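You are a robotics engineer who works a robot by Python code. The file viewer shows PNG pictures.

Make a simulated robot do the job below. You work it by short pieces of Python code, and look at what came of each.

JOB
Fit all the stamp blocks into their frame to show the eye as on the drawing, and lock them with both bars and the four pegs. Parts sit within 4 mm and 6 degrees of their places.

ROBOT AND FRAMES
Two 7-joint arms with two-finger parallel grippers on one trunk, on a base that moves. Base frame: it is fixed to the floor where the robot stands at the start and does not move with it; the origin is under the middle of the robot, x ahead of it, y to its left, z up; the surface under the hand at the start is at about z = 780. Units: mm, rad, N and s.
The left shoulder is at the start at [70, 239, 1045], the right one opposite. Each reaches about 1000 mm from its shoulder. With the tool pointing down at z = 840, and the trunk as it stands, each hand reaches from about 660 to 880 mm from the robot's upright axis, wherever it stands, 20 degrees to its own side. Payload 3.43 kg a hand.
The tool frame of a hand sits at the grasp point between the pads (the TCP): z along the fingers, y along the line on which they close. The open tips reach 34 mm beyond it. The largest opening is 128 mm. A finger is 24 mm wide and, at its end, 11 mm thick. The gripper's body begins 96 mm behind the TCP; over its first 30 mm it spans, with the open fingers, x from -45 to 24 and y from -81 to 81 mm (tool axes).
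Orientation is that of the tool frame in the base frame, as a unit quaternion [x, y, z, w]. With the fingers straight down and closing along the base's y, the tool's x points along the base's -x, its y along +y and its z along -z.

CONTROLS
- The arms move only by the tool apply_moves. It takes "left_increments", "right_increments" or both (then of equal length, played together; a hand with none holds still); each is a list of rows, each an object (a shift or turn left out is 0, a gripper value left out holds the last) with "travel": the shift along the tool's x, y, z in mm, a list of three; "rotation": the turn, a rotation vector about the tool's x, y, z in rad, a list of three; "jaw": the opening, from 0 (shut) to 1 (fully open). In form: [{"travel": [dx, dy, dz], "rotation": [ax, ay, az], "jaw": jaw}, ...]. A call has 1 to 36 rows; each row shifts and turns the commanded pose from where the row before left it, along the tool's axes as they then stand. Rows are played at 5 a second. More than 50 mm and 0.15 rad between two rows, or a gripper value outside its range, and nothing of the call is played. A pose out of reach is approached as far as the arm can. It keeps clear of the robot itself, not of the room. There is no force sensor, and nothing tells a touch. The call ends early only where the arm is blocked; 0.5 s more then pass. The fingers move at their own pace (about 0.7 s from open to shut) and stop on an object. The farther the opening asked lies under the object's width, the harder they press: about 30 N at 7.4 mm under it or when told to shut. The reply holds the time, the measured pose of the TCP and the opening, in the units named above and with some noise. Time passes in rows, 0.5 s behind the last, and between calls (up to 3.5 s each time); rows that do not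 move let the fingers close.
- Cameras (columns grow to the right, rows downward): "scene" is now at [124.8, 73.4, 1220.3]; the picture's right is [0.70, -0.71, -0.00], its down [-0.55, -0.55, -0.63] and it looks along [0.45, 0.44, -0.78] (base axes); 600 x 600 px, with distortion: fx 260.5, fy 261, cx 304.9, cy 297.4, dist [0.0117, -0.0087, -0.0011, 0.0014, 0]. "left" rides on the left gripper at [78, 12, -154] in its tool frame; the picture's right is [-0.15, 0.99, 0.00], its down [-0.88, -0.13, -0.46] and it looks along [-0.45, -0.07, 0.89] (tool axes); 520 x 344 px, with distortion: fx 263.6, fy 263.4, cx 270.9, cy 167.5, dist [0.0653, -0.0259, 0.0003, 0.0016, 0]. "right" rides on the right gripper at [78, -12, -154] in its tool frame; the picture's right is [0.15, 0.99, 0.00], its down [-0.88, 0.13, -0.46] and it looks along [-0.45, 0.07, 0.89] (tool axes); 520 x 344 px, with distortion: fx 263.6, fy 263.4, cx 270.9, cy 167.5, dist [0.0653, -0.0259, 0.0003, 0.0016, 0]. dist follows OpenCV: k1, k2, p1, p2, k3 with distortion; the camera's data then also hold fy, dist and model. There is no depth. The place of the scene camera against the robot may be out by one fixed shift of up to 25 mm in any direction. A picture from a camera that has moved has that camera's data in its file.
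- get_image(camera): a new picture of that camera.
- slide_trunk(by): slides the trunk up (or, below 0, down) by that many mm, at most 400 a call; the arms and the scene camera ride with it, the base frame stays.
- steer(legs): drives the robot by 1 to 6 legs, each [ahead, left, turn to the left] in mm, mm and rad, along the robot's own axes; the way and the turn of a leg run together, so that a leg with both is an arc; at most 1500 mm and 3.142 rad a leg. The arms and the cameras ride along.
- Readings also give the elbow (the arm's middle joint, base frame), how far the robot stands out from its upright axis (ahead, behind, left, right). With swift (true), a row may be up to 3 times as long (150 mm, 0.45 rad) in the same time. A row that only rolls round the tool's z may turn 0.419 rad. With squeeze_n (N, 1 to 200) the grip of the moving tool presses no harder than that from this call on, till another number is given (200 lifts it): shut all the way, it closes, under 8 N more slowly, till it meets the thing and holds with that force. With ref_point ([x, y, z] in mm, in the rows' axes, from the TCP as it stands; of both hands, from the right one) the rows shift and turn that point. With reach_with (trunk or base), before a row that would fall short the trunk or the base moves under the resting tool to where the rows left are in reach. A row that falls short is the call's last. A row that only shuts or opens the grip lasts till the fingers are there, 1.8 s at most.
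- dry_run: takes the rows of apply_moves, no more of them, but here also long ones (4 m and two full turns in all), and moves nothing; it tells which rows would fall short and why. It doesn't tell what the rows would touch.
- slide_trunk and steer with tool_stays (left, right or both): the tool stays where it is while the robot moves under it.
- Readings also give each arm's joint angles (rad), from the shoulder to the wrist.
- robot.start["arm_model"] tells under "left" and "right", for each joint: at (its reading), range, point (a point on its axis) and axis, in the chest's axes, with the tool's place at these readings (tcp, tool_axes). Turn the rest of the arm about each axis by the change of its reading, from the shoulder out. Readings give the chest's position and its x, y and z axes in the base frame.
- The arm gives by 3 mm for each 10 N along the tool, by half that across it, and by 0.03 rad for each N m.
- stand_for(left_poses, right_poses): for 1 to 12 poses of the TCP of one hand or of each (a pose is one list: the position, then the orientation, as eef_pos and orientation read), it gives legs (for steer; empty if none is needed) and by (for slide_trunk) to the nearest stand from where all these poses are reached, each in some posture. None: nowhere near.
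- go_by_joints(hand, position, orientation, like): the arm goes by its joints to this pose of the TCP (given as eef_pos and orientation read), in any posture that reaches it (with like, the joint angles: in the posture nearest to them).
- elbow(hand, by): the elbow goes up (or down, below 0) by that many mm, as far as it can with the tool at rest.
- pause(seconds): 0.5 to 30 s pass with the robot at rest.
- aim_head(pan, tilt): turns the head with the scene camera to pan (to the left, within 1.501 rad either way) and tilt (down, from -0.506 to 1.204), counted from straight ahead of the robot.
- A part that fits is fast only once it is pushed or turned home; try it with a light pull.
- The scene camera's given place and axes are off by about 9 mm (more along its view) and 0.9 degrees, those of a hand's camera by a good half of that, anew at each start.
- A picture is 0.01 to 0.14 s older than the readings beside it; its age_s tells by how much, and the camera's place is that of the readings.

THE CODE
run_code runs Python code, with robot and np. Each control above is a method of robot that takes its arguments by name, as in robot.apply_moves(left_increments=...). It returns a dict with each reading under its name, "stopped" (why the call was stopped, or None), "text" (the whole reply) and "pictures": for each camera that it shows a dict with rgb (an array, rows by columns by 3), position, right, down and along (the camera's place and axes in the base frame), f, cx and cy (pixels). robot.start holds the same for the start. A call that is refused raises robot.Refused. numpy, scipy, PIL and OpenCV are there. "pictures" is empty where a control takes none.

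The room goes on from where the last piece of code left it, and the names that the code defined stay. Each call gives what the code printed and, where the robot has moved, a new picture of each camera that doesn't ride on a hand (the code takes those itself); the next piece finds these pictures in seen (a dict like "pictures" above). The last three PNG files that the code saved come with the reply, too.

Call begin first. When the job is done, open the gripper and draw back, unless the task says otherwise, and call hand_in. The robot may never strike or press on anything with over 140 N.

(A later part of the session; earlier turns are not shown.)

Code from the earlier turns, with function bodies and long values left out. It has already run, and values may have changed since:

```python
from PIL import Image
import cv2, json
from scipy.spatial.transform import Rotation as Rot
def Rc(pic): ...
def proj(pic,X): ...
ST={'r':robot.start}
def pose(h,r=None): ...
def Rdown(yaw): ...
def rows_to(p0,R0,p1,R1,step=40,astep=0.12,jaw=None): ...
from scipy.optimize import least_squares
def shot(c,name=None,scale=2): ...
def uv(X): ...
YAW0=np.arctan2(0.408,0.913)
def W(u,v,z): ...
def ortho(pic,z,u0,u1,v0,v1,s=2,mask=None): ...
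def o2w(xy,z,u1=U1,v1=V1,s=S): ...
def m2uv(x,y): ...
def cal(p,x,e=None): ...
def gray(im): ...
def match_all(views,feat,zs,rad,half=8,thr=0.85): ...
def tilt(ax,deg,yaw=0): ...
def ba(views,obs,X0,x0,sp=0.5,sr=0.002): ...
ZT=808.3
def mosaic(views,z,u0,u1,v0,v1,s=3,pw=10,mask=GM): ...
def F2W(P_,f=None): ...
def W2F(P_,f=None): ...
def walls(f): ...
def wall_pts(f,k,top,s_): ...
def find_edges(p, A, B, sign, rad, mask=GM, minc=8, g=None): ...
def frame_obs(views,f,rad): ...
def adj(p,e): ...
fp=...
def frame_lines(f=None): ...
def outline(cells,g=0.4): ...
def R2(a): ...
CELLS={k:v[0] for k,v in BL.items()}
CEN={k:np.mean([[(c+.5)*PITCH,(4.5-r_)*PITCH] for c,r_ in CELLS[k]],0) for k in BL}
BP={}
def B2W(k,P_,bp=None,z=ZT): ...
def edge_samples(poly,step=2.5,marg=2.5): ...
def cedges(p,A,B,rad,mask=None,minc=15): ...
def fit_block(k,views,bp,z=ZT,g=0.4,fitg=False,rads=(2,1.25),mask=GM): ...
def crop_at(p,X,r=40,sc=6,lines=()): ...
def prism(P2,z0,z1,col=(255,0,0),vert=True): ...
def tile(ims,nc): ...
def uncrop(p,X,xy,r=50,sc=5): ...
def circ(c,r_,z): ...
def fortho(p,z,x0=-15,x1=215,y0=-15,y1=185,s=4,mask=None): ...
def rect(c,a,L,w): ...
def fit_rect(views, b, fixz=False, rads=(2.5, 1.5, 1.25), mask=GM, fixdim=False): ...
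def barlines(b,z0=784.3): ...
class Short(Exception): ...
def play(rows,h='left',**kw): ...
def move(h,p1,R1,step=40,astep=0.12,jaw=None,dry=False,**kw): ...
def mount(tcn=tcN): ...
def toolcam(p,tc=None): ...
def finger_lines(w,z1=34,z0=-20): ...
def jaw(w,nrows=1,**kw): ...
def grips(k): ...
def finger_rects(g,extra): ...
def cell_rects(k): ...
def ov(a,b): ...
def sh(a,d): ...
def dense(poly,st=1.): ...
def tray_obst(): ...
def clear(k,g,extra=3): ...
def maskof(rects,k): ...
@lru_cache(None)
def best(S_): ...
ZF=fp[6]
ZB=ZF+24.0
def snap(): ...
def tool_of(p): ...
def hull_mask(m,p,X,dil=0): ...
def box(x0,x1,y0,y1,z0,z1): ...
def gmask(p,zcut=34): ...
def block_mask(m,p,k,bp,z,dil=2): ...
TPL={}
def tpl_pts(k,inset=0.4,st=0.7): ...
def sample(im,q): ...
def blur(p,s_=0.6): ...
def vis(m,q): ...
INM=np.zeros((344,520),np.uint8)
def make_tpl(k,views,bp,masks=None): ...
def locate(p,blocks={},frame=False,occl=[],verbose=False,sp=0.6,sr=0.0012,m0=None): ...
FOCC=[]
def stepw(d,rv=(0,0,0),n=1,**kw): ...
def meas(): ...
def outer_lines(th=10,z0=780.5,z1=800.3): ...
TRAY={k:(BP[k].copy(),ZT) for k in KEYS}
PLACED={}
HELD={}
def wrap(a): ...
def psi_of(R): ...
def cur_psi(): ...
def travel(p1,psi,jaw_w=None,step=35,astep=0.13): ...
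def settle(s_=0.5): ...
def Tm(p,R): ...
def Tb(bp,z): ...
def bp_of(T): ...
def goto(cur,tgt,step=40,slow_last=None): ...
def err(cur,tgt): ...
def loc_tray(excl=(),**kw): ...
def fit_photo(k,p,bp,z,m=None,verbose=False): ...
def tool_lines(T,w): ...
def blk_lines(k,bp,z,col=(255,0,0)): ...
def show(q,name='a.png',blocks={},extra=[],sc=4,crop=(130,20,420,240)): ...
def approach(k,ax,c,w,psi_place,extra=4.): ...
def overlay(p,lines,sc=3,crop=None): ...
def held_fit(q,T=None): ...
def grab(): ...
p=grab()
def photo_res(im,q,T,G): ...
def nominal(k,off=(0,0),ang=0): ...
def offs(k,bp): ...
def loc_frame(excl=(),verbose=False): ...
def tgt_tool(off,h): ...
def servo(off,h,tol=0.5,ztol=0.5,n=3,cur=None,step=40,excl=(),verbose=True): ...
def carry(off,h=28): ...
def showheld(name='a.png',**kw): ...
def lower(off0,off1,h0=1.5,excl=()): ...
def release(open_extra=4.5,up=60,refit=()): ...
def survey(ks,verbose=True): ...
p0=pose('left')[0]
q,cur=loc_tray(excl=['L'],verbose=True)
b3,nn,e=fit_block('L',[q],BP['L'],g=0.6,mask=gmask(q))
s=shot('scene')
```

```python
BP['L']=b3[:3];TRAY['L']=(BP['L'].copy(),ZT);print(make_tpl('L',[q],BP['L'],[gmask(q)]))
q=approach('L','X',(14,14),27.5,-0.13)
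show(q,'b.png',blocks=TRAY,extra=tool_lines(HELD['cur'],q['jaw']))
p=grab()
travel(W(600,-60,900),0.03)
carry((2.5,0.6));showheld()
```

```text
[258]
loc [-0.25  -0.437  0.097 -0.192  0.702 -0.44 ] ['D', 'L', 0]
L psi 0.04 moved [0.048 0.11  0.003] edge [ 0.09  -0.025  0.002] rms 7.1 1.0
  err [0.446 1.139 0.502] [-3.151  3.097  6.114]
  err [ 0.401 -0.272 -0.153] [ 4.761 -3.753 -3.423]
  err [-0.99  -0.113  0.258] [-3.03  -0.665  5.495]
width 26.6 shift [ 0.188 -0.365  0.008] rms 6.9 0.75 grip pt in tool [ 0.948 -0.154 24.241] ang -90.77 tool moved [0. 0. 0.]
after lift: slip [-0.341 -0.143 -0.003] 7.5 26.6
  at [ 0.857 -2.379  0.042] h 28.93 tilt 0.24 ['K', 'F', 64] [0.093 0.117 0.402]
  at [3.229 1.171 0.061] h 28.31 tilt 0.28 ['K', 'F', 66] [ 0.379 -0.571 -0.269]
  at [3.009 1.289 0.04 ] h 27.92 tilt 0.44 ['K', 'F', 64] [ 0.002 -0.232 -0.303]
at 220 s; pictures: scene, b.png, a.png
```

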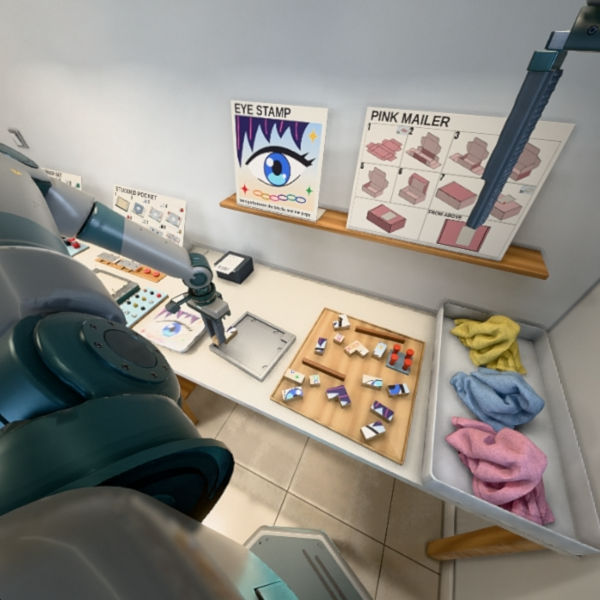

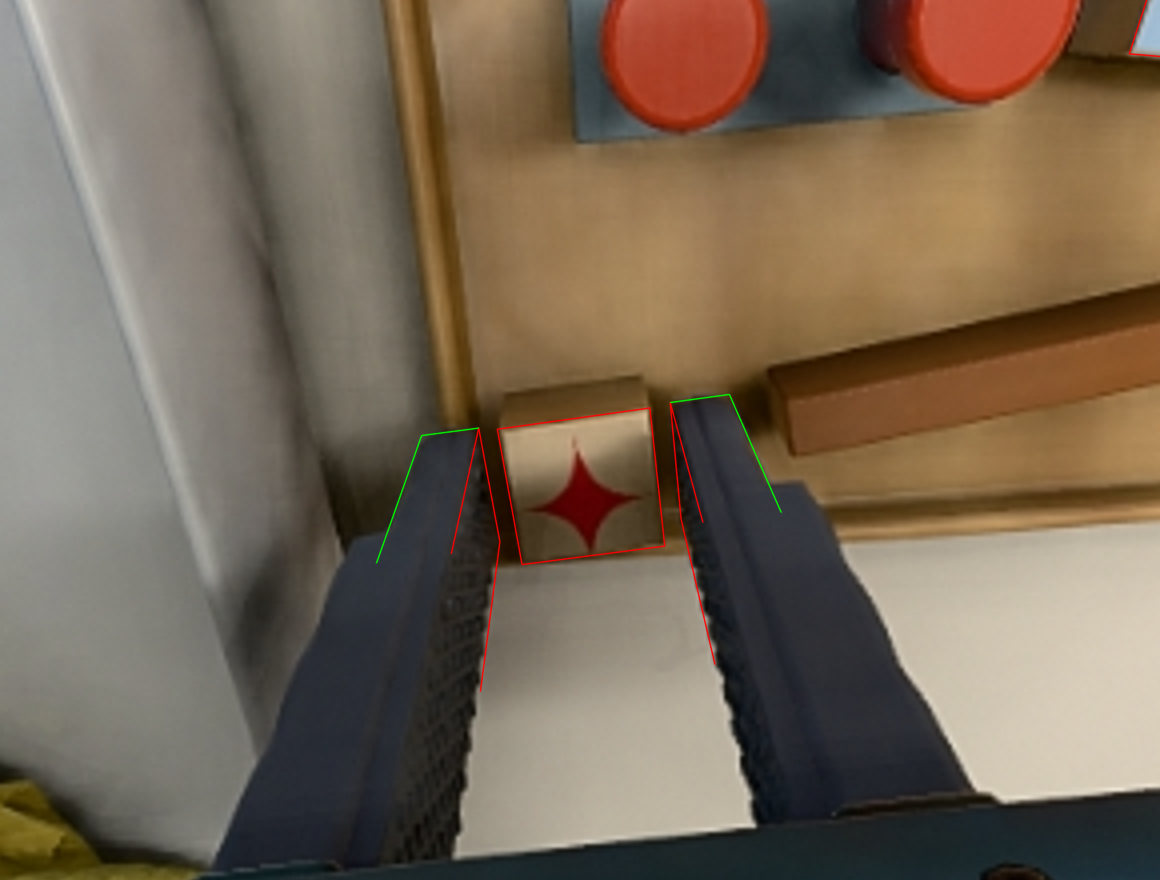

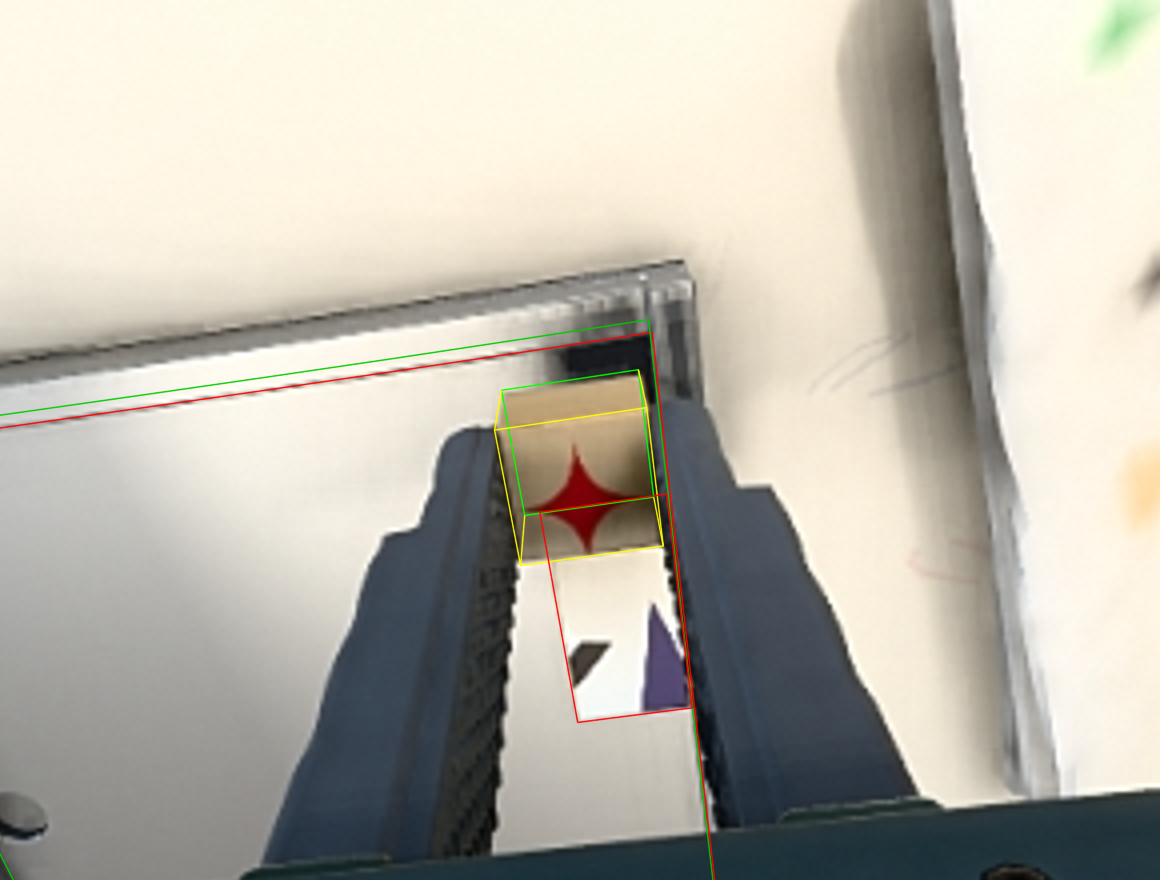

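```python
def goto(cur,tgt,step=40):
    rv=Rot.from_matrix(cur[:3,:3].T@tgt[:3,:3]).as_rotvec()
    a=np.linalg.norm(rv)
    if a<0.03: rv=np.sign(rv)*np.maximum(np.abs(rv)-0.003,0)*(np.abs(rv)>0.0045)
    R1=cur[:3,:3]@Rot.from_rotvec(rv).as_matrix();p1=tgt[:3,3].copy()
    if 'H' in HELD:   # keep the part's centre on its aim, whatever turn is left out
        hp=HELD['H'][:3,3];p1=tgt[:3,3]+tgt[:3,:3]@hp-R1@hp
    return play(rows_to(cur[:3,3],cur[:3,:3],p1,R1,step,0.1))
def snapH():
    H=HELD['H'];a=np.arctan2(H[1,0],H[0,0]);res=a-np.round(a/(np.pi/2))*np.pi/2
    gp=(H@np.r_[HELD['c']-CEN[HELD['k']],0,1])[:3]
    Rz=Rot.from_euler('z',-0.7*res).as_matrix();H2=H.copy();H2[:3,:3]=Rz@H[:3,:3]
    gp[1]*=0.5;H2[:3,3]=gp-H2[:3,:3]@np.r_[HELD['c']-CEN[HELD['k']],0];HELD['H']=H2
snapH()
q,cur=servo((2.5,0.7),25.5,cur=HELD['cur'],tol=0.5,ztol=1)
q,cur=servo((2.5,0.7),14,cur=cur,tol=0.6,ztol=1,step=6)
lower((2.5,0.7),(0,0));showheld('b.png')
q=release(refit=['F']);show(q,'a.png',PLACED,frame_lines())
```

```text
at [1.788 1.121 0.026] h 25.56 tilt 0.33 ['K', 'F', 64] [ 0.392 -1.133 -1.951]
  at [1.753 1.186 0.02 ] h 25.58 tilt 0.33 ['K', 'F', 64] [ 0.418 -1.188 -1.942]
  at [ 3.388  0.504 -0.004] h 25.05 tilt 0.24 ['K', 'F', 65] [ 0.152 -0.596 -0.344]
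  at [ 2.455  0.363 -0.067] h 14.83 tilt 0.19 ['F', 61] [-0.814 -1.209 -1.239]
  at [ 1.975  0.534 -0.078] h 0.58 tilt 0.15 ['F', 52] [-0.945  0.103 -0.4  ]
  slip [-0.066  0.01  -0.006] 8.3
  at [ 1.113  0.329 -0.06 ] h 1.15 tilt 0.22 ['F', 53] [-0.573 -0.17  -0.555]
  at [-0.81  -0.008 -0.064] h 0.53 tilt 0.21 ['F', 53] [-0.112  0.282 -0.461]
  at [-0.481 -0.516 -0.116] h 1.16 tilt 0.23 ['F', 50] [-0.652 -0.351 -1.04 ]
  at [ 0.111  0.141 -0.1  ] h 0.55 tilt 0.13 ['F', 51] [-0.269 -0.273  0.122]
  L off [ 0.111  0.2   -0.031] was [ 0.111  0.141 -0.1  ] rms 7.4 vis 1.00 ['K', 43]
  F off [-0.265  2.23   0.131] was [-0.009  2.186  0.182] rms 5.7 vis 1.00 ['K', 43]
at 235 s; pictures: scene, b.png, a.png
```

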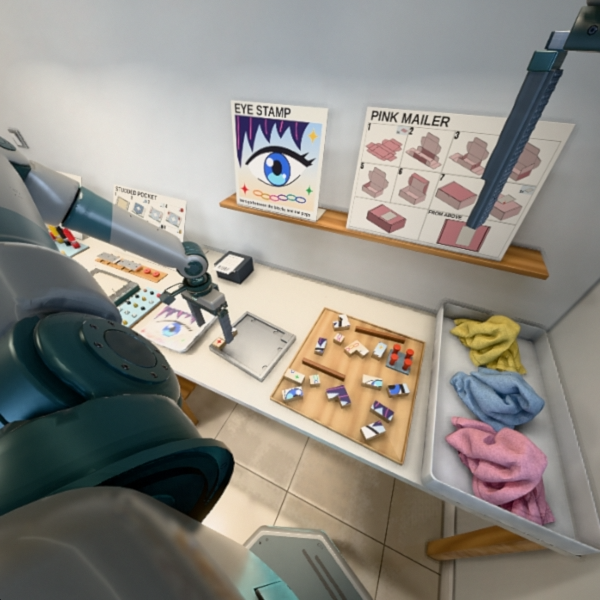

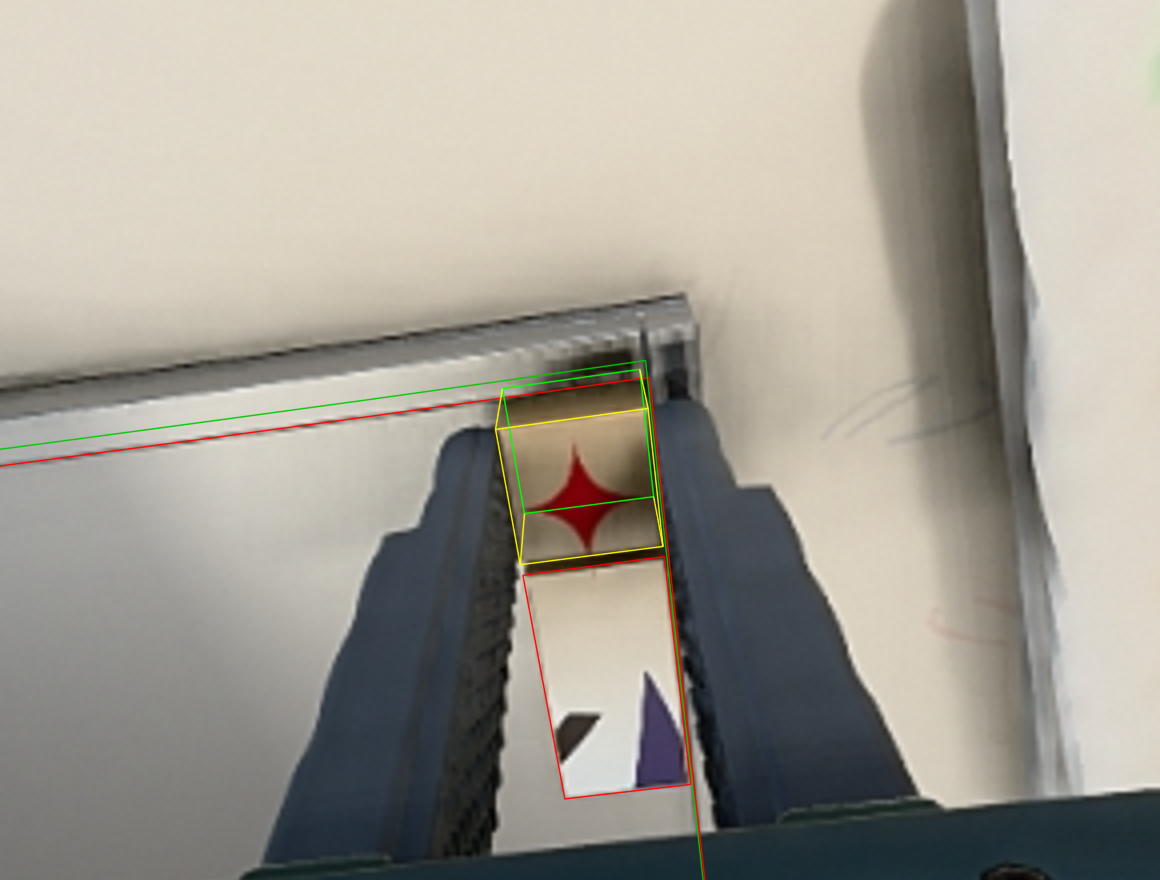

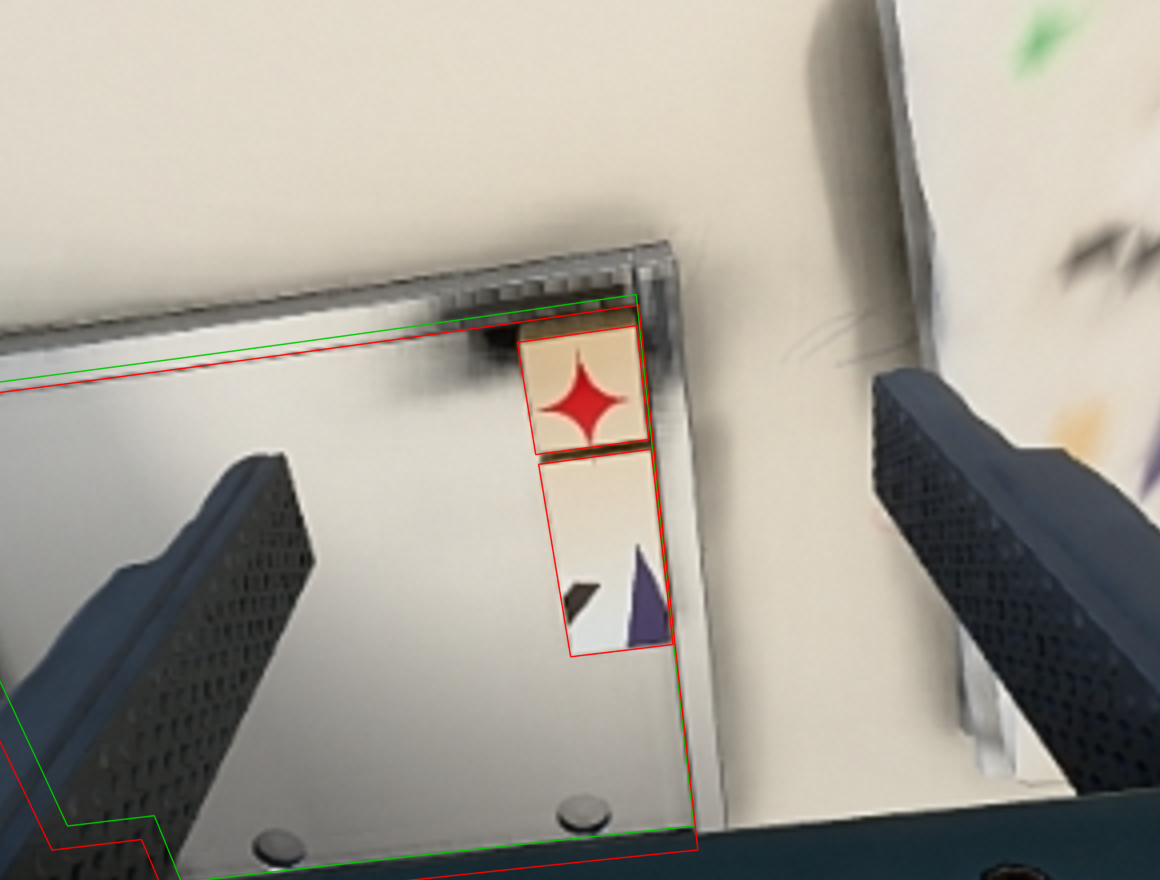

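```python
def servo(off,h,tol=0.5,ztol=0.5,n=3,cur=None,step=40,excl=(),verbose=True):
    tgt=tgt_tool(off,h)
    if cur is not None: goto(cur,tgt,step)
    for i in range(n):
        q,cur=loc_frame(excl);bp,z=bp_of(cur@HELD['H']);o=offs(HELD['k'],bp);e=np.r_[np.array(off)-o[:2],ZB+h-z]
        tl=np.degrees(np.arccos(np.clip((cur@HELD['H'])[2,2],-1,1)))
        if verbose: print('  at',o,'h %.2f tilt %.2f'%(z-ZB,tl),q['used'],q['e'][:3].round(1))
        if np.abs(e[:2]).max()<tol and abs(e[2])<ztol and abs(o[2])<0.4 and tl<0.5: break
        if i<n-1:
            t2=tgt.copy();d_=tgt[:3,3]-cur[:3,3]
            if np.linalg.norm(d_)<1.8: t2[:3,3]=cur[:3,3]+d_*max(0.7,0.55/max(np.linalg.norm(d_),1e-3))
            goto(cur,t2)
    HELD.update(q=q,cur=cur);return q,cur
def do_block(k,ax,c,w,psi,off0,off1,extra=4.,refit=(),excl=(),stop=False):
    approach(k,ax,c,w,psi,extra);grab();snapH()
    carry(off0,26.5)
    if stop: showheld();return
    lower(off0,off1,excl=excl);showheld('b.png')
    q=release(refit=refit);show(q,'a.png',PLACED,frame_lines());return q
do_block('M','Y',(42,28),55.5,1.44,(2.5,2),(0.1,0),extra=3.5,refit=['F','L']);
```

```text
loc [ 0.788  0.299 -0.397  0.444 -0.044 -0.56 ] ['B', 'D', 'H', 'I', 'J', 'M', 'N', 0]
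M psi -0.5 moved [ 0.107 -0.002  0.002] edge [-0.068 -0.016 -0.001] rms 9.4 1.0
  err [ 0.234 -0.728 -0.268] [ 1.318  3.809 -3.614]
width 54.6 shift [-0.19  -0.208  0.012] rms 10.7 0.9 grip pt in tool [-0.116 -0.139 25.309] ang -0.47 tool moved [-0.114 -0.663  0.54 ]
after lift: slip [-0.101  0.024  0.001] 11.2 54.6
  at [ 1.674  2.597 -0.212] h 28.39 tilt 0.11 ['F', 97] [ 0.2 -0.4 -0.4]
  at [ 3.752  1.543 -0.233] h 27.39 tilt 0.17 ['F', 'L', 98] [-0.4  0.1  0.8]
  at [ 2.492  2.167 -0.198] h 27.35 tilt 0.18 ['F', 'L', 98] [-0.4 -0.2 -0.5]
  at [ 1.975  2.879 -0.234] h 0.36 tilt 0.09 ['F', 'L', 96] [-0.7  0.2  0.3]
  slip [ 0.206 -0.083 -0.001] 8.8
  at [-0.032 -0.272 -0.197] h 1.45 tilt 0.13 ['F', 'L', 98] [1.3 0.6 0.4]
  at [ 0.824 -0.015  0.188] h 0.37 tilt 0.16 ['F', 'L', 98] [0.4 0.  0.1]
  M off [0.971 0.06  0.174] was [ 0.824 -0.015  0.188] rms 4.6 vis 1.00 [97]
  F off [ 0.05   1.927 -0.128] was [-0.265  2.23   0.131] rms 6.5 vis 1.00 [97]
  L off [ 0.189 -0.027 -0.192] was [ 0.111  0.2   -0.031] rms 5.8 vis 1.00 [97]
at 262 s; pictures: scene, b.png, a.png
```

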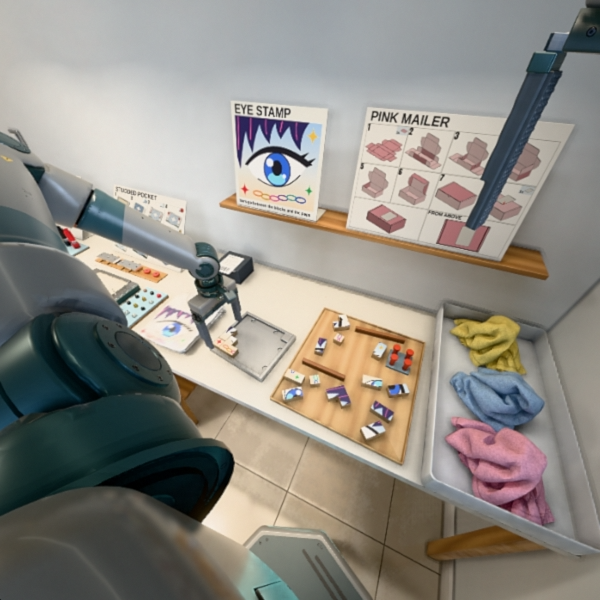

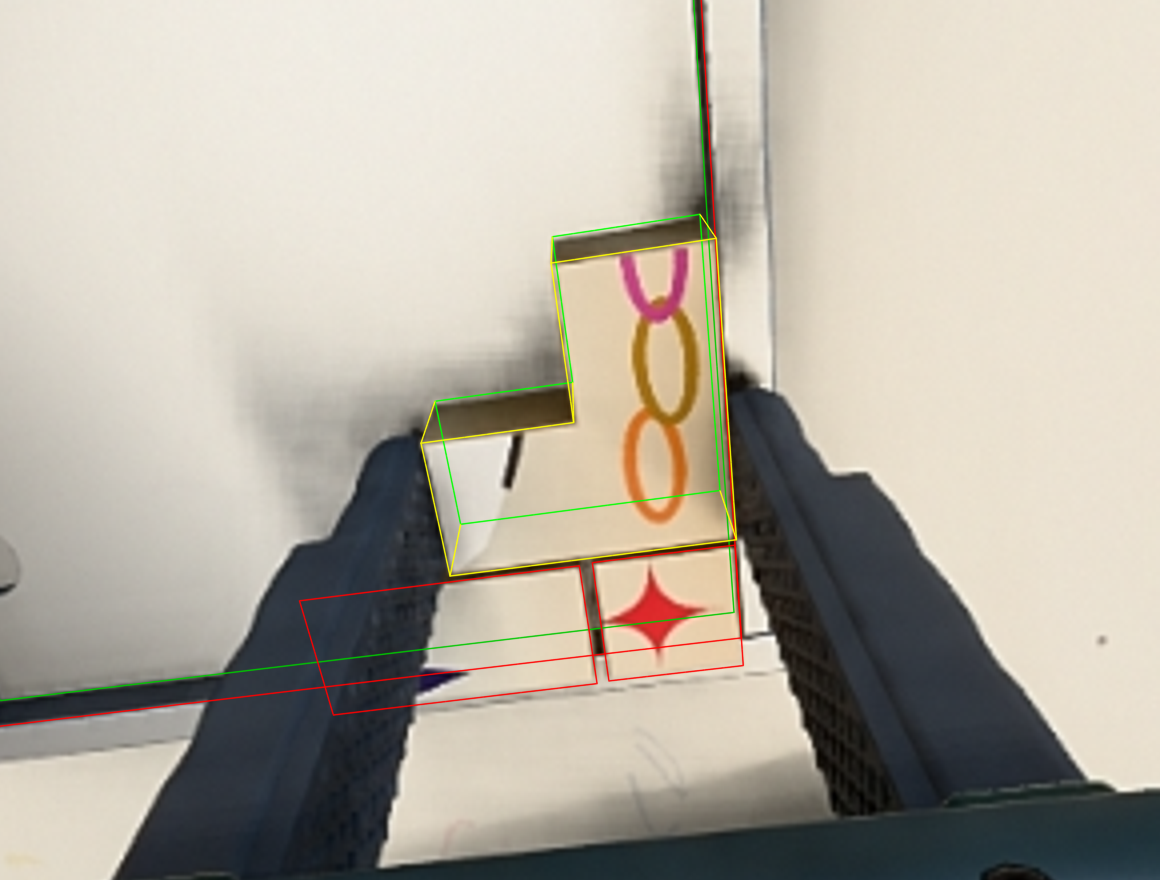

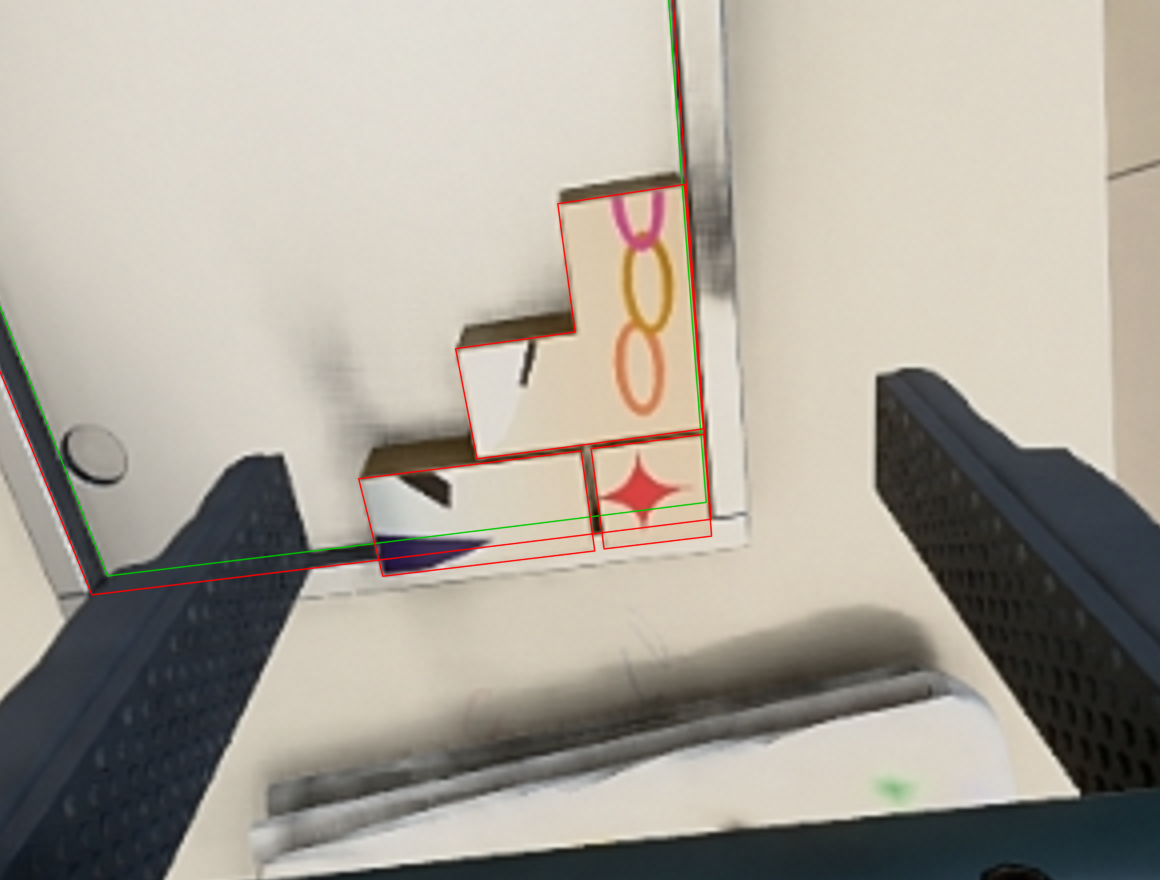

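```python
def lower(off0,off1,h0=1.6,excl=()):
    cur=HELD['cur']
    q,cur=servo(off0,h0,cur=cur,step=7,n=1,excl=excl)
    d_,rms,fr=held_fit(q);print('  slip',d_,round(rms,1))
    if np.abs(d_[:2]).max()>0.8 or abs(d_[2])>0.025: showheld();raise Exception('slipped')
    q,cur=servo(off1,0.7,cur=cur,step=2,tol=0.6,ztol=1.0,n=2,excl=excl)
    q,cur=servo(off1,0.0,cur=cur,n=3,tol=0.5,ztol=0.6,excl=excl)
do_block('E','X',(42,101),27.5,-0.13,(3.5,2.5),(2.5,0.2),refit=['M']);
```

```text
loc [-0.172 -0.445  0.742 -0.306  0.355  2.187] ['A', 'B', 'E', 'J', 0]
E psi -0.8 moved [-0.029  0.056  0.001] edge [ 0.135 -0.161  0.001] rms 5.5 1.0
  err [-1.026 -0.501 -0.397] [-0.035  0.913  1.306]
  err [ 0.104 -0.52  -0.322] [-0.548 -0.232  0.628]
width 26.6 shift [-0.15  -0.136  0.007] rms 6.3 0.87 grip pt in tool [-0.119 -0.019 24.965] ang -90.44 tool moved [-0.132 -0.496  0.143]
after lift: slip [-0.033  0.11   0.001] 7.1 26.6
  at [3.503 2.158 0.138] h 29.33 tilt 0.11 ['C', 'F', 'M', 137] [-1.  -0.9 -0.5]
  at [4.045 2.134 0.145] h 26.03 tilt 0.12 ['C', 'F', 'M', 135] [-0.8 -0.6 -0.1]
  at [3.744 3.092 0.114] h 0.24 tilt 0.05 ['C', 'F', 'M', 135] [-0.9 -0.7 -0.4]
  slip [ 0.015 -0.096  0.004] 7.7
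  at [ 2.653 -0.254  0.118] h 1.08 tilt 0.06 ['C', 'F', 'L', 'M', 137] [-1.4 -0.6  0.4]
  at [2.064 0.898 0.119] h 0.74 tilt 0.06 ['C', 'F', 'M', 137] [-1.4 -0.9  0.3]
  at [2.49  0.273 0.127] h 0.23 tilt 0.06 ['C', 'F', 'M', 138] [-0.2 -0.3 -0. ]
  E off [ 2.681  0.478 -0.086] was [2.49  0.273 0.127] rms 6.8 vis 1.00 ['C', 'K', 'F', 'L', 135]
  M off [0.798 0.379 0.468] was [0.971 0.06  0.174] rms 6.1 vis 0.80 ['C', 'K', 'F', 'L', 135]
at 291 s; pictures: scene, b.png, a.png
```

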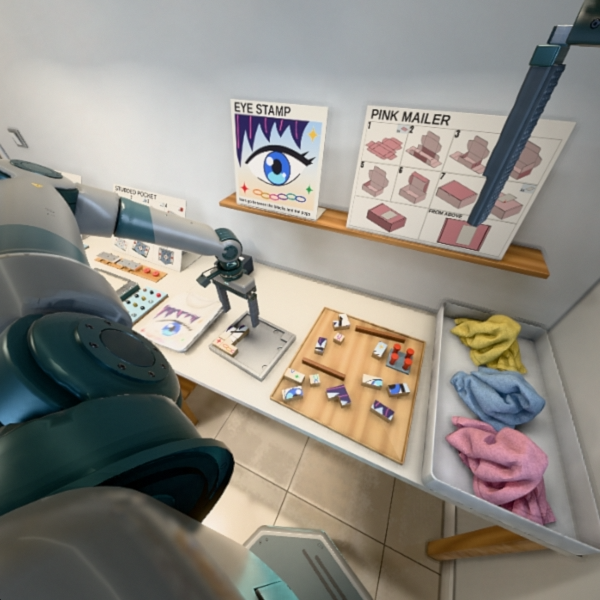

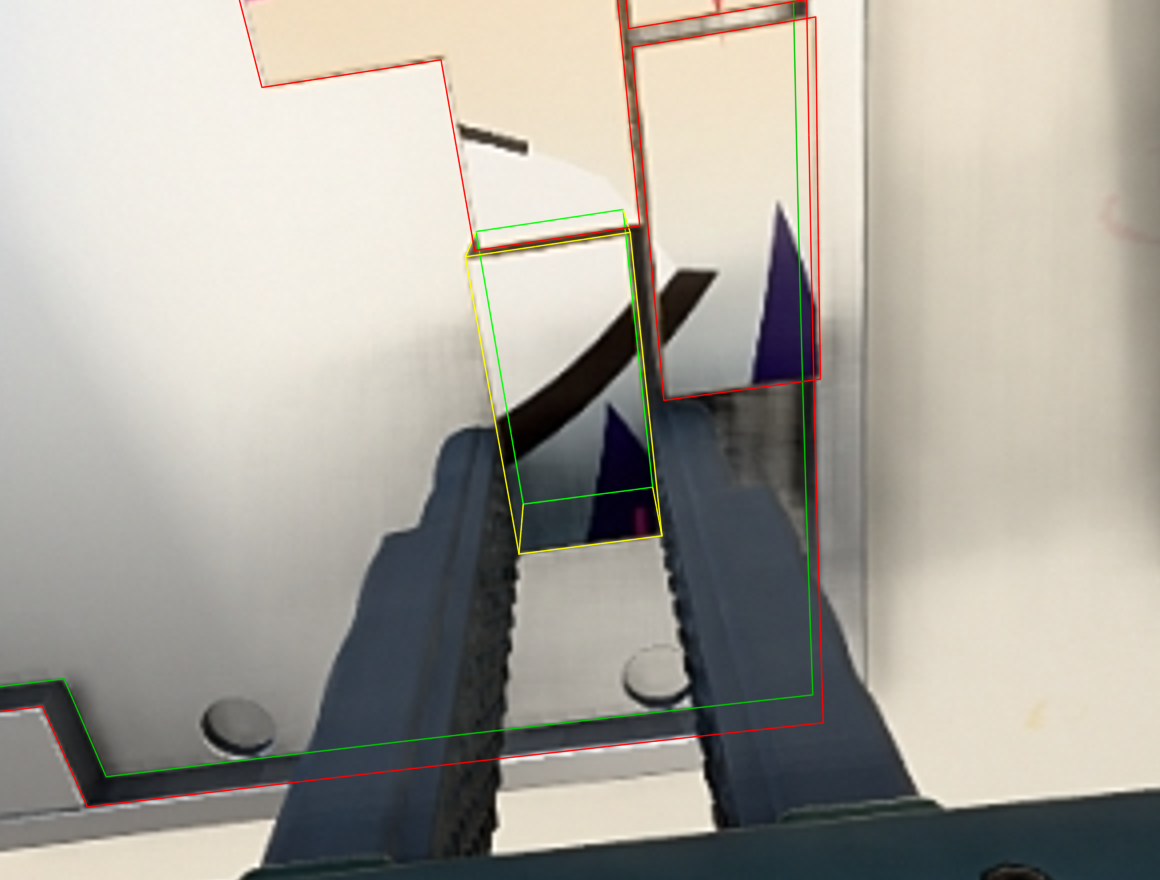

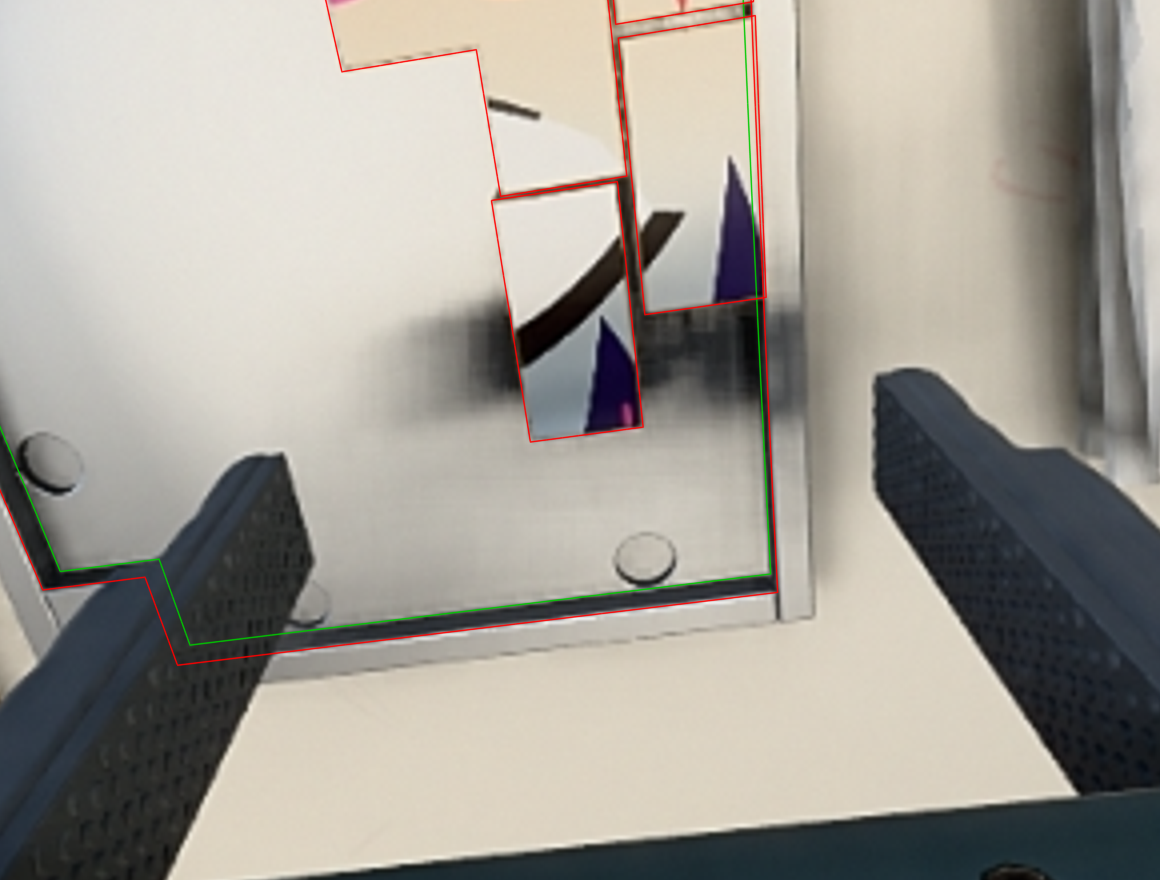

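```python
do_block('A','X',(28,127.5),55.5,-0.13,(1.0,5),(0,0.1),stop=True)
q,cur=servo((1.0,5),14,cur=HELD['cur'],tol=0.7,ztol=1.5,step=6)
lower((1.0,5),(0,0.1),excl=['F']);showheld('b.png')
PLACED['F']=(nominal('F',(0,0.6)),ZB)
q=release(refit=['F','E']);show(q,'a.png',PLACED,frame_lines(),crop=(130,0,420,220))
```

```text
loc [-0.247 -1.168  0.329  0.61   0.741 -1.301] ['A', 'B', 'C', 'J', 'N', 'O', 0]
A psi -0.87 moved [ 0.034  0.038 -0.001] edge [-0.208  0.031 -0.002] rms 4.1 1.0
  err [ 0.217  0.462 -0.293] [ 6.341  1.565 -3.1  ]
  err [ 1.034 -0.188 -0.148] [-2.534  6.966 -2.666]
  err [-1.211  0.845  1.078] [-0.32   5.952 -3.269]
width 54.7 shift [-0.036 -0.444 -0.001] rms 4.7 0.89 grip pt in tool [ 1.424 -0.254 23.415] ang -89.73 tool moved [0. 0. 0.]
after lift: slip [-0.072  0.023  0.001] 5.4 54.7
  at [ 0.907  3.374 -0.075] h 29.09 tilt 0.13 ['C', 'N', 'F', 'M', 'E', 112] [-0.8 -0.3 -1.4]
  at [ 1.096  5.184 -0.09 ] h 26.36 tilt 0.17 ['C', 'N', 'F', 'M', 'E', 113] [-0.8  0.  -0.1]
  at [ 0.242  5.012 -0.087] h 13.88 tilt 0.18 ['C', 'F', 'M', 'E', 125] [-0.3 -1.4 -0.6]
  at [ 1.608  5.074 -0.129] h 14.43 tilt 0.21 ['C', 'F', 'M', 'E', 126] [-0.1  0.6 -1.2]
  at [ 0.089  5.197 -0.102] h 1.22 tilt 0.16 ['M', 'E', 129] [-0.5 -0.  -0.2]
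  slip [-0.199 -0.126 -0.003] 7.4
  at [ 0.654  0.296 -0.183] h 0.65 tilt 0.15 ['M', 'E', 134] [ 0.  -0.5 -1.3]
  at [-0.18   0.293 -0.19 ] h 0.65 tilt 0.12 ['M', 'E', 133] [ 0.3  1.1 -0.3]
  at [ 0.134  0.195 -0.215] h -0.06 tilt 0.10 ['M', 'E', 134] [ 1.2  1.1 -0. ]
  A off [-0.029 -0.644 -0.225] was [ 0.134  0.195 -0.215] rms 8.0 vis 1.00 ['C', 'N', 'M', 141]
  F off [-0.253 -0.125  0.21 ] was [0.  0.6 0. ] rms 5.3 vis 0.81 ['C', 'N', 'M', 141]
  E off [ 2.5   -0.321 -0.353] was [ 2.681  0.478 -0.086] rms 9.9 vis 1.00 ['C', 'N', 'M', 141]
at 323 s; pictures: scene, b.png, a.png
```

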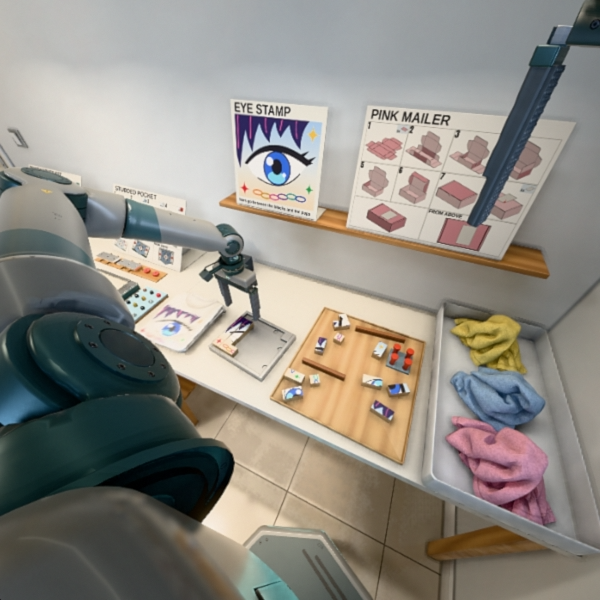

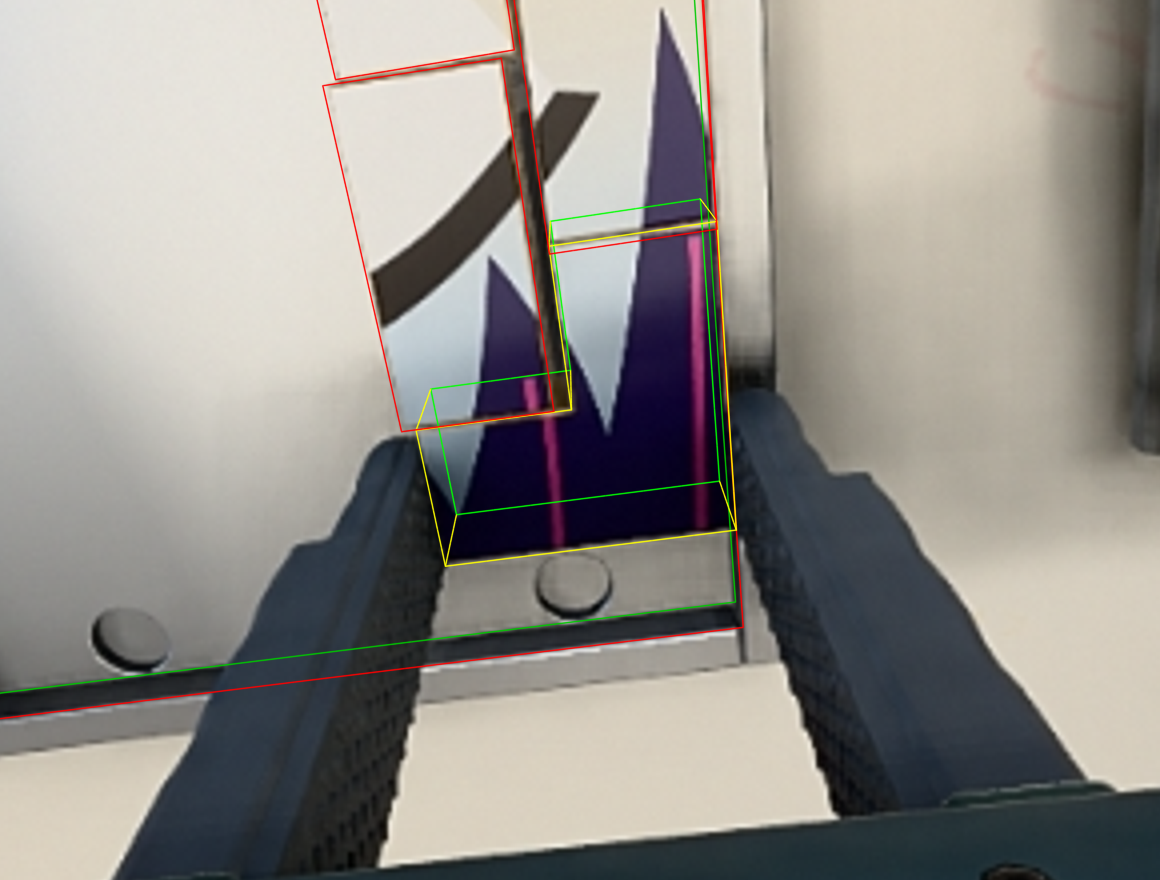

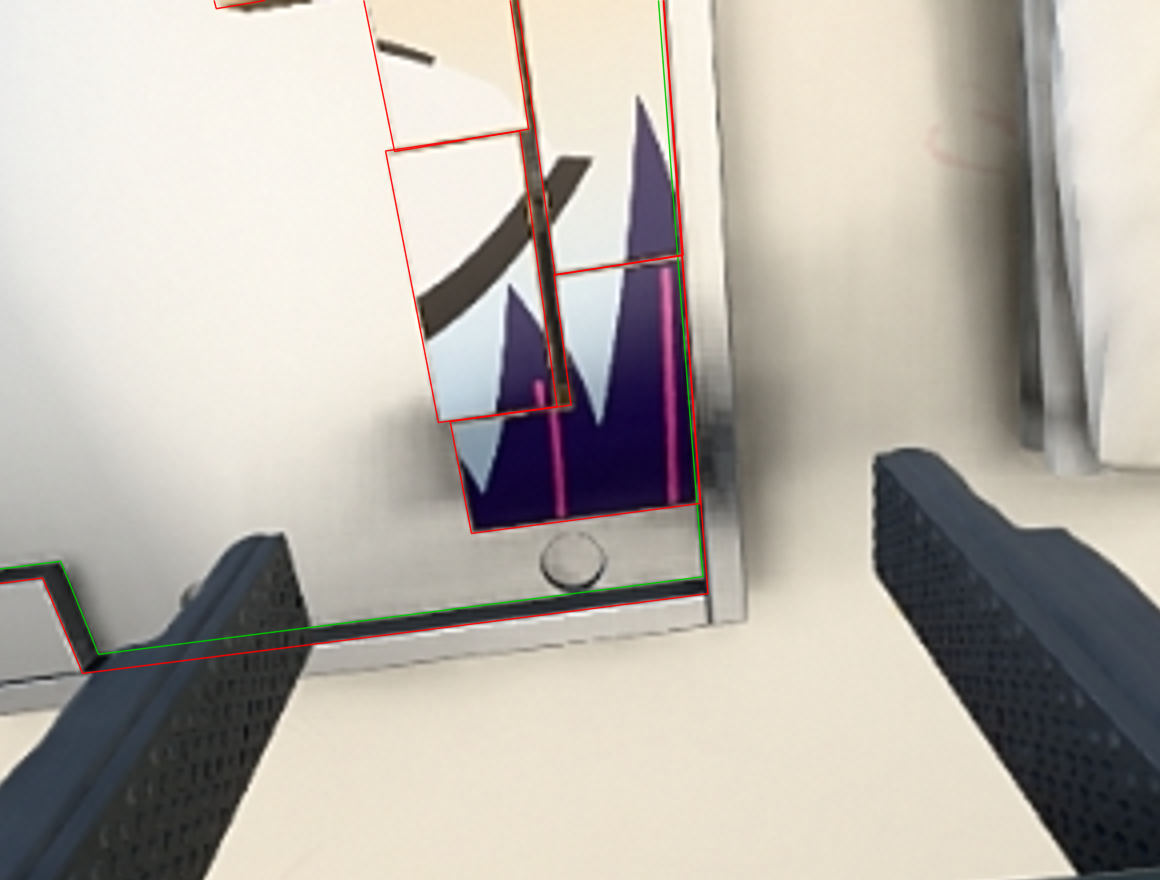

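```python
def locate(p,blocks={},frame=False,occl=[],verbose=False,sp=0.6,sr=0.0012,m0=None,wts={},focc={}):
    m=(gmask(p) if m0 is None else m0.copy())*INM;e=np.zeros(6)
    for k,bp,z in occl: block_mask(m,p,k,bp,z,3)
    for it,(rad,sb) in enumerate([(3,1.3),(1.5,0.6)]):
        q=adj(p,e);B_=[];O=[];me=cv2.erode(m,np.ones((3,3),np.uint8))
        for k,(bp,z) in blocks.items():
            G,T=TPL[k];G=G[::3];T=T[::3];X=B2W(k,G,bp,z)
            c=(X-q['position'])@Rc(q)
            if c[:,2].min()<50 or (np.hypot(c[:,0],c[:,1])/c[:,2]).max()>1.3: continue
            ok=vis(me,proj(q,X))
            if ok.sum()>170 and T[ok].std(0).max()>14: B_.append((k,X[ok],T[ok],(G[ok]-CEN[k])/28))
        if frame:
            mf=m.copy()
            for k,(bp,z) in {**blocks,**focc}.items(): block_mask(mf,q,k,bp,z,2)
            for X in FOCC: hull_mask(mf,q,X,2)
            cF=W2F(q['position'])[0];g=cv2.cvtColor(p['rgb'],cv2.COLOR_RGB2GRAY).astype(float)
            for k,(a,b,nn) in enumerate(walls(fp)):
                if np.dot(cF[:2]-np.array(a),nn)<40: continue
                L=np.linalg.norm(np.subtract(a,b));s_=np.linspace(5/L,1-5/L,max(3,int(L/4)))
                c=(wall_pts(fp,k,1,s_)-q['position'])@Rc(q);s_=s_[(c[:,2]>50)&(np.hypot(c[:,0],c[:,1])/c[:,2]<1.3)]
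                if len(s_)<3: continue
                T_=proj(q,wall_pts(fp,k,1,s_));Bt=proj(q,wall_pts(fp,k,0,s_));T2=proj(q,wall_pts(fp,k,1,s_+0.01))
                tt=T2-T_;tt/=np.linalg.norm(tt,axis=1,keepdims=True);N=np.c_[-tt[:,1],tt[:,0]];N*=np.sign(((Bt-T_)*N).sum(1))[:,None]
                for top,A,sg in((1,T_,-1),(0,Bt,1)):
                    Q,ok=find_edges(p,A,N,sg,rad,mask=mf,minc=20,g=g)
                    if ok.sum()>=3: O.append((wall_pts(fp,k,top,s_[ok]),Q[ok],N[ok]))
        im=blur(p,sb)
        def f(e):
            q=adj(p,e);out=[e/[sp,sp,sp,sr,sr,sr]]
            for k,X,T,G in B_:
                rr=photo_res(im,proj(q,X),T,G)/15;out.append(wts.get(k,0.3)*rr/(1+rr**2)**0.3)
            for X,Q,N in O:
                rr=((proj(q,X)-Q)*N).sum(1)/0.3;out.append(0.6*rr/(1+rr**2)**0.35)
            return np.concatenate(out)
        sc_=np.array([1,1,1,.005,.005,.005])
        s_=least_squares(lambda y:f((y-10)*sc_),e/sc_+10,diff_step=2e-3,max_nfev=12);e=(s_.x-10)*sc_
    q=adj(p,e);q['e']=e;q['used']=''.join(b[0] for b in B_),sum(len(o[0]) for o in O)
    if verbose: print('loc',e*[1,1,1,1e3,1e3,1e3],q['used'])
    return q
def grab():
    k=HELD['k'];q0=HELD['q']
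    r=jaw(0,squeeze_n=20);settle();p=snap()
    others={j:v for j,v in TRAY.items() if j!=k}
    q=locate(p,others,occl=[(k,TRAY[k][0],ZT)])
    if len(q['used'])<2 or len(q['used'][0])<2:
        for key in('position','right','down','along'): q[key]=q0[key]
    T=Tm(*tool_of(q))
    b2,rms,fr=fit_photo(k,q,TRAY[k][0],ZT)
    HELD['H']=np.linalg.inv(T)@Tb(b2,ZT)
    gp=HELD['H']@np.r_[HELD['c']-CEN[k],0,1]
    print('width',ST['r']['left_gripper_width'],'shift',b2-TRAY[k][0],'rms',round(rms,1),round(fr,2),'grip pt in tool',gp[:3],'ang',np.degrees(np.arctan2(HELD['H'][1,0],HELD['H'][0,0])).round(2))
    assert abs(ST['r']['left_gripper_width']-HELD['w'])<4
    del TRAY[k]
    stepw([0,0,20],n=3);p0,R0=pose('left');move('left',[p0[0],p0[1],900],R0)
    settle();p=snap();d_,rms,fr=held_fit(p);print('after lift: slip',d_,round(rms,1),ST['r']['left_gripper_width'])
    return p
def loc_frame(excl=(),verbose=False):
    settle();p=snap();occl=[]
    if 'H' in HELD and HELD['k'] in CELLS: occl=[(HELD['k'],*bp_of(Tm(*tool_of(p))@HELD['H']))]
    bl={k:v for k,v in {**TRAY,**PLACED}.items() if k not in excl}
    m0=gmask(p)
    if 'hull' in HELD: hull_mask(m0,toolcam(p),HELD['hull'],3)
    q=locate(p,bl,frame=True,occl=occl,verbose=verbose,m0=m0,wts={k:0.07 for k in bl},focc=PLACED);return q,Tm(*tool_of(q))
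PSI0=wrap(fp[2]+np.pi/2-YAW0)
def Ftool(x,y,ztip,psi=None): return Tm(F2W([x,y,ztip+34])[0],Rdown(YAW0+(PSI0 if psi is None else psi)))
def tipF(cur): return W2F((cur@[0,0,34,1])[:3])[0]
def refit(q,ks,guess={}):
    for k in ks:
        b0=guess.get(k,PLACED[k][0]);b2,rms,fr=fit_photo(k,q,b0,ZB)
        print('   ',k,offs(k,b2).round(2),'rms %.1f vis %.2f'%(rms,fr),end=';')
        if fr>0.45 and rms<20: PLACED[k]=(b2,ZB)
    print()
def push(k,ax,lat,target,ztip,moved=(),stop_short=1.8):
    """push block k towards -X or -Y; lat: frame coordinate across the push; target: wanted offset"""
    i=0 if ax=='X' else 1;half=11 if ax=='X' else 12
    def face():
        o=W2F(B2W(k,outline(CELLS[k],.25),PLACED[k][0]))[:,:2];D_=dense(o);return D_[np.abs(D_[:,1-i]-lat)<11][:,i].max()
    def T_(s_,z): xy=[0,0];xy[i]=s_;xy[1-i]=lat;return Ftool(xy[0],xy[1],z)
    s0=face()+half+3
    p0=pose('left')[0]
    if p0[2]<ZB+34+15: stepw([0,0,ZB+34+20-p0[2]])
    travel(T_(s0,ZB+12)[:3,3],PSI0,0)
    q,cur=loc_frame();goto(cur,T_(s0,ZB+3));q,cur=loc_frame();print('  tip',tipF(cur),'aim',s0,lat)
    goto(cur,T_(s0,ztip),step=6);q,cur=loc_frame();print('  tip',tipF(cur))
    ks=[k]+list(moved)
    for it in range(5):
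        o=offs(k,PLACED[k][0])[i];rem=o-target
        if rem<0.4: break
        d_=rem-stop_short if rem>stop_short+1.5 else rem-0.1
        tip=tipF(cur)[i];s1=(face()+half if it==0 else min(tip,face()+half+0.3))-d_
        goto(cur,T_(s1,ztip),step=2.5)
        q,cur=loc_frame(excl=ks);dd=np.zeros(3);dd[i]=min(0,tipF(cur)[i]-half-face())
        g=PLACED[k][0].copy();g[:2]+=R2(fp[2])@dd[:2]
        print('  tip',tipF(cur),q['used']);refit(q,ks,{k:g})
    show(q,'b.png',PLACED,frame_lines()+tool_lines(cur,0),crop=(130,0,420,220))
    b=np.zeros(3);b[i]=3;stepw(np.r_[R2(fp[2])@b[:2],0]);stepw([0,0,35],n=3)
    return q
push('E','X',85,0.2,ZF+6,moved=['M']);
```

```text
tip [ 73.644  83.499 815.903] aim 73.31652990809215 85
  tip [ 73.373  87.125 794.385]
  tip [ 68.269  85.028 795.14 ] ('CFLA', 116)
    E [ 1.09 -0.42  0.08] rms 7.1 vis 0.71;    M [0.51 0.39 0.19] rms 8.8 vis 1.00;
  tip [ 67.311  84.792 794.805] ('CFLA', 118)
    E [ 0.2  -0.54  0.12] rms 7.7 vis 0.70;    M [0.48 0.34 0.25] rms 9.5 vis 1.00;
at 334 s; pictures: scene, b.png
```

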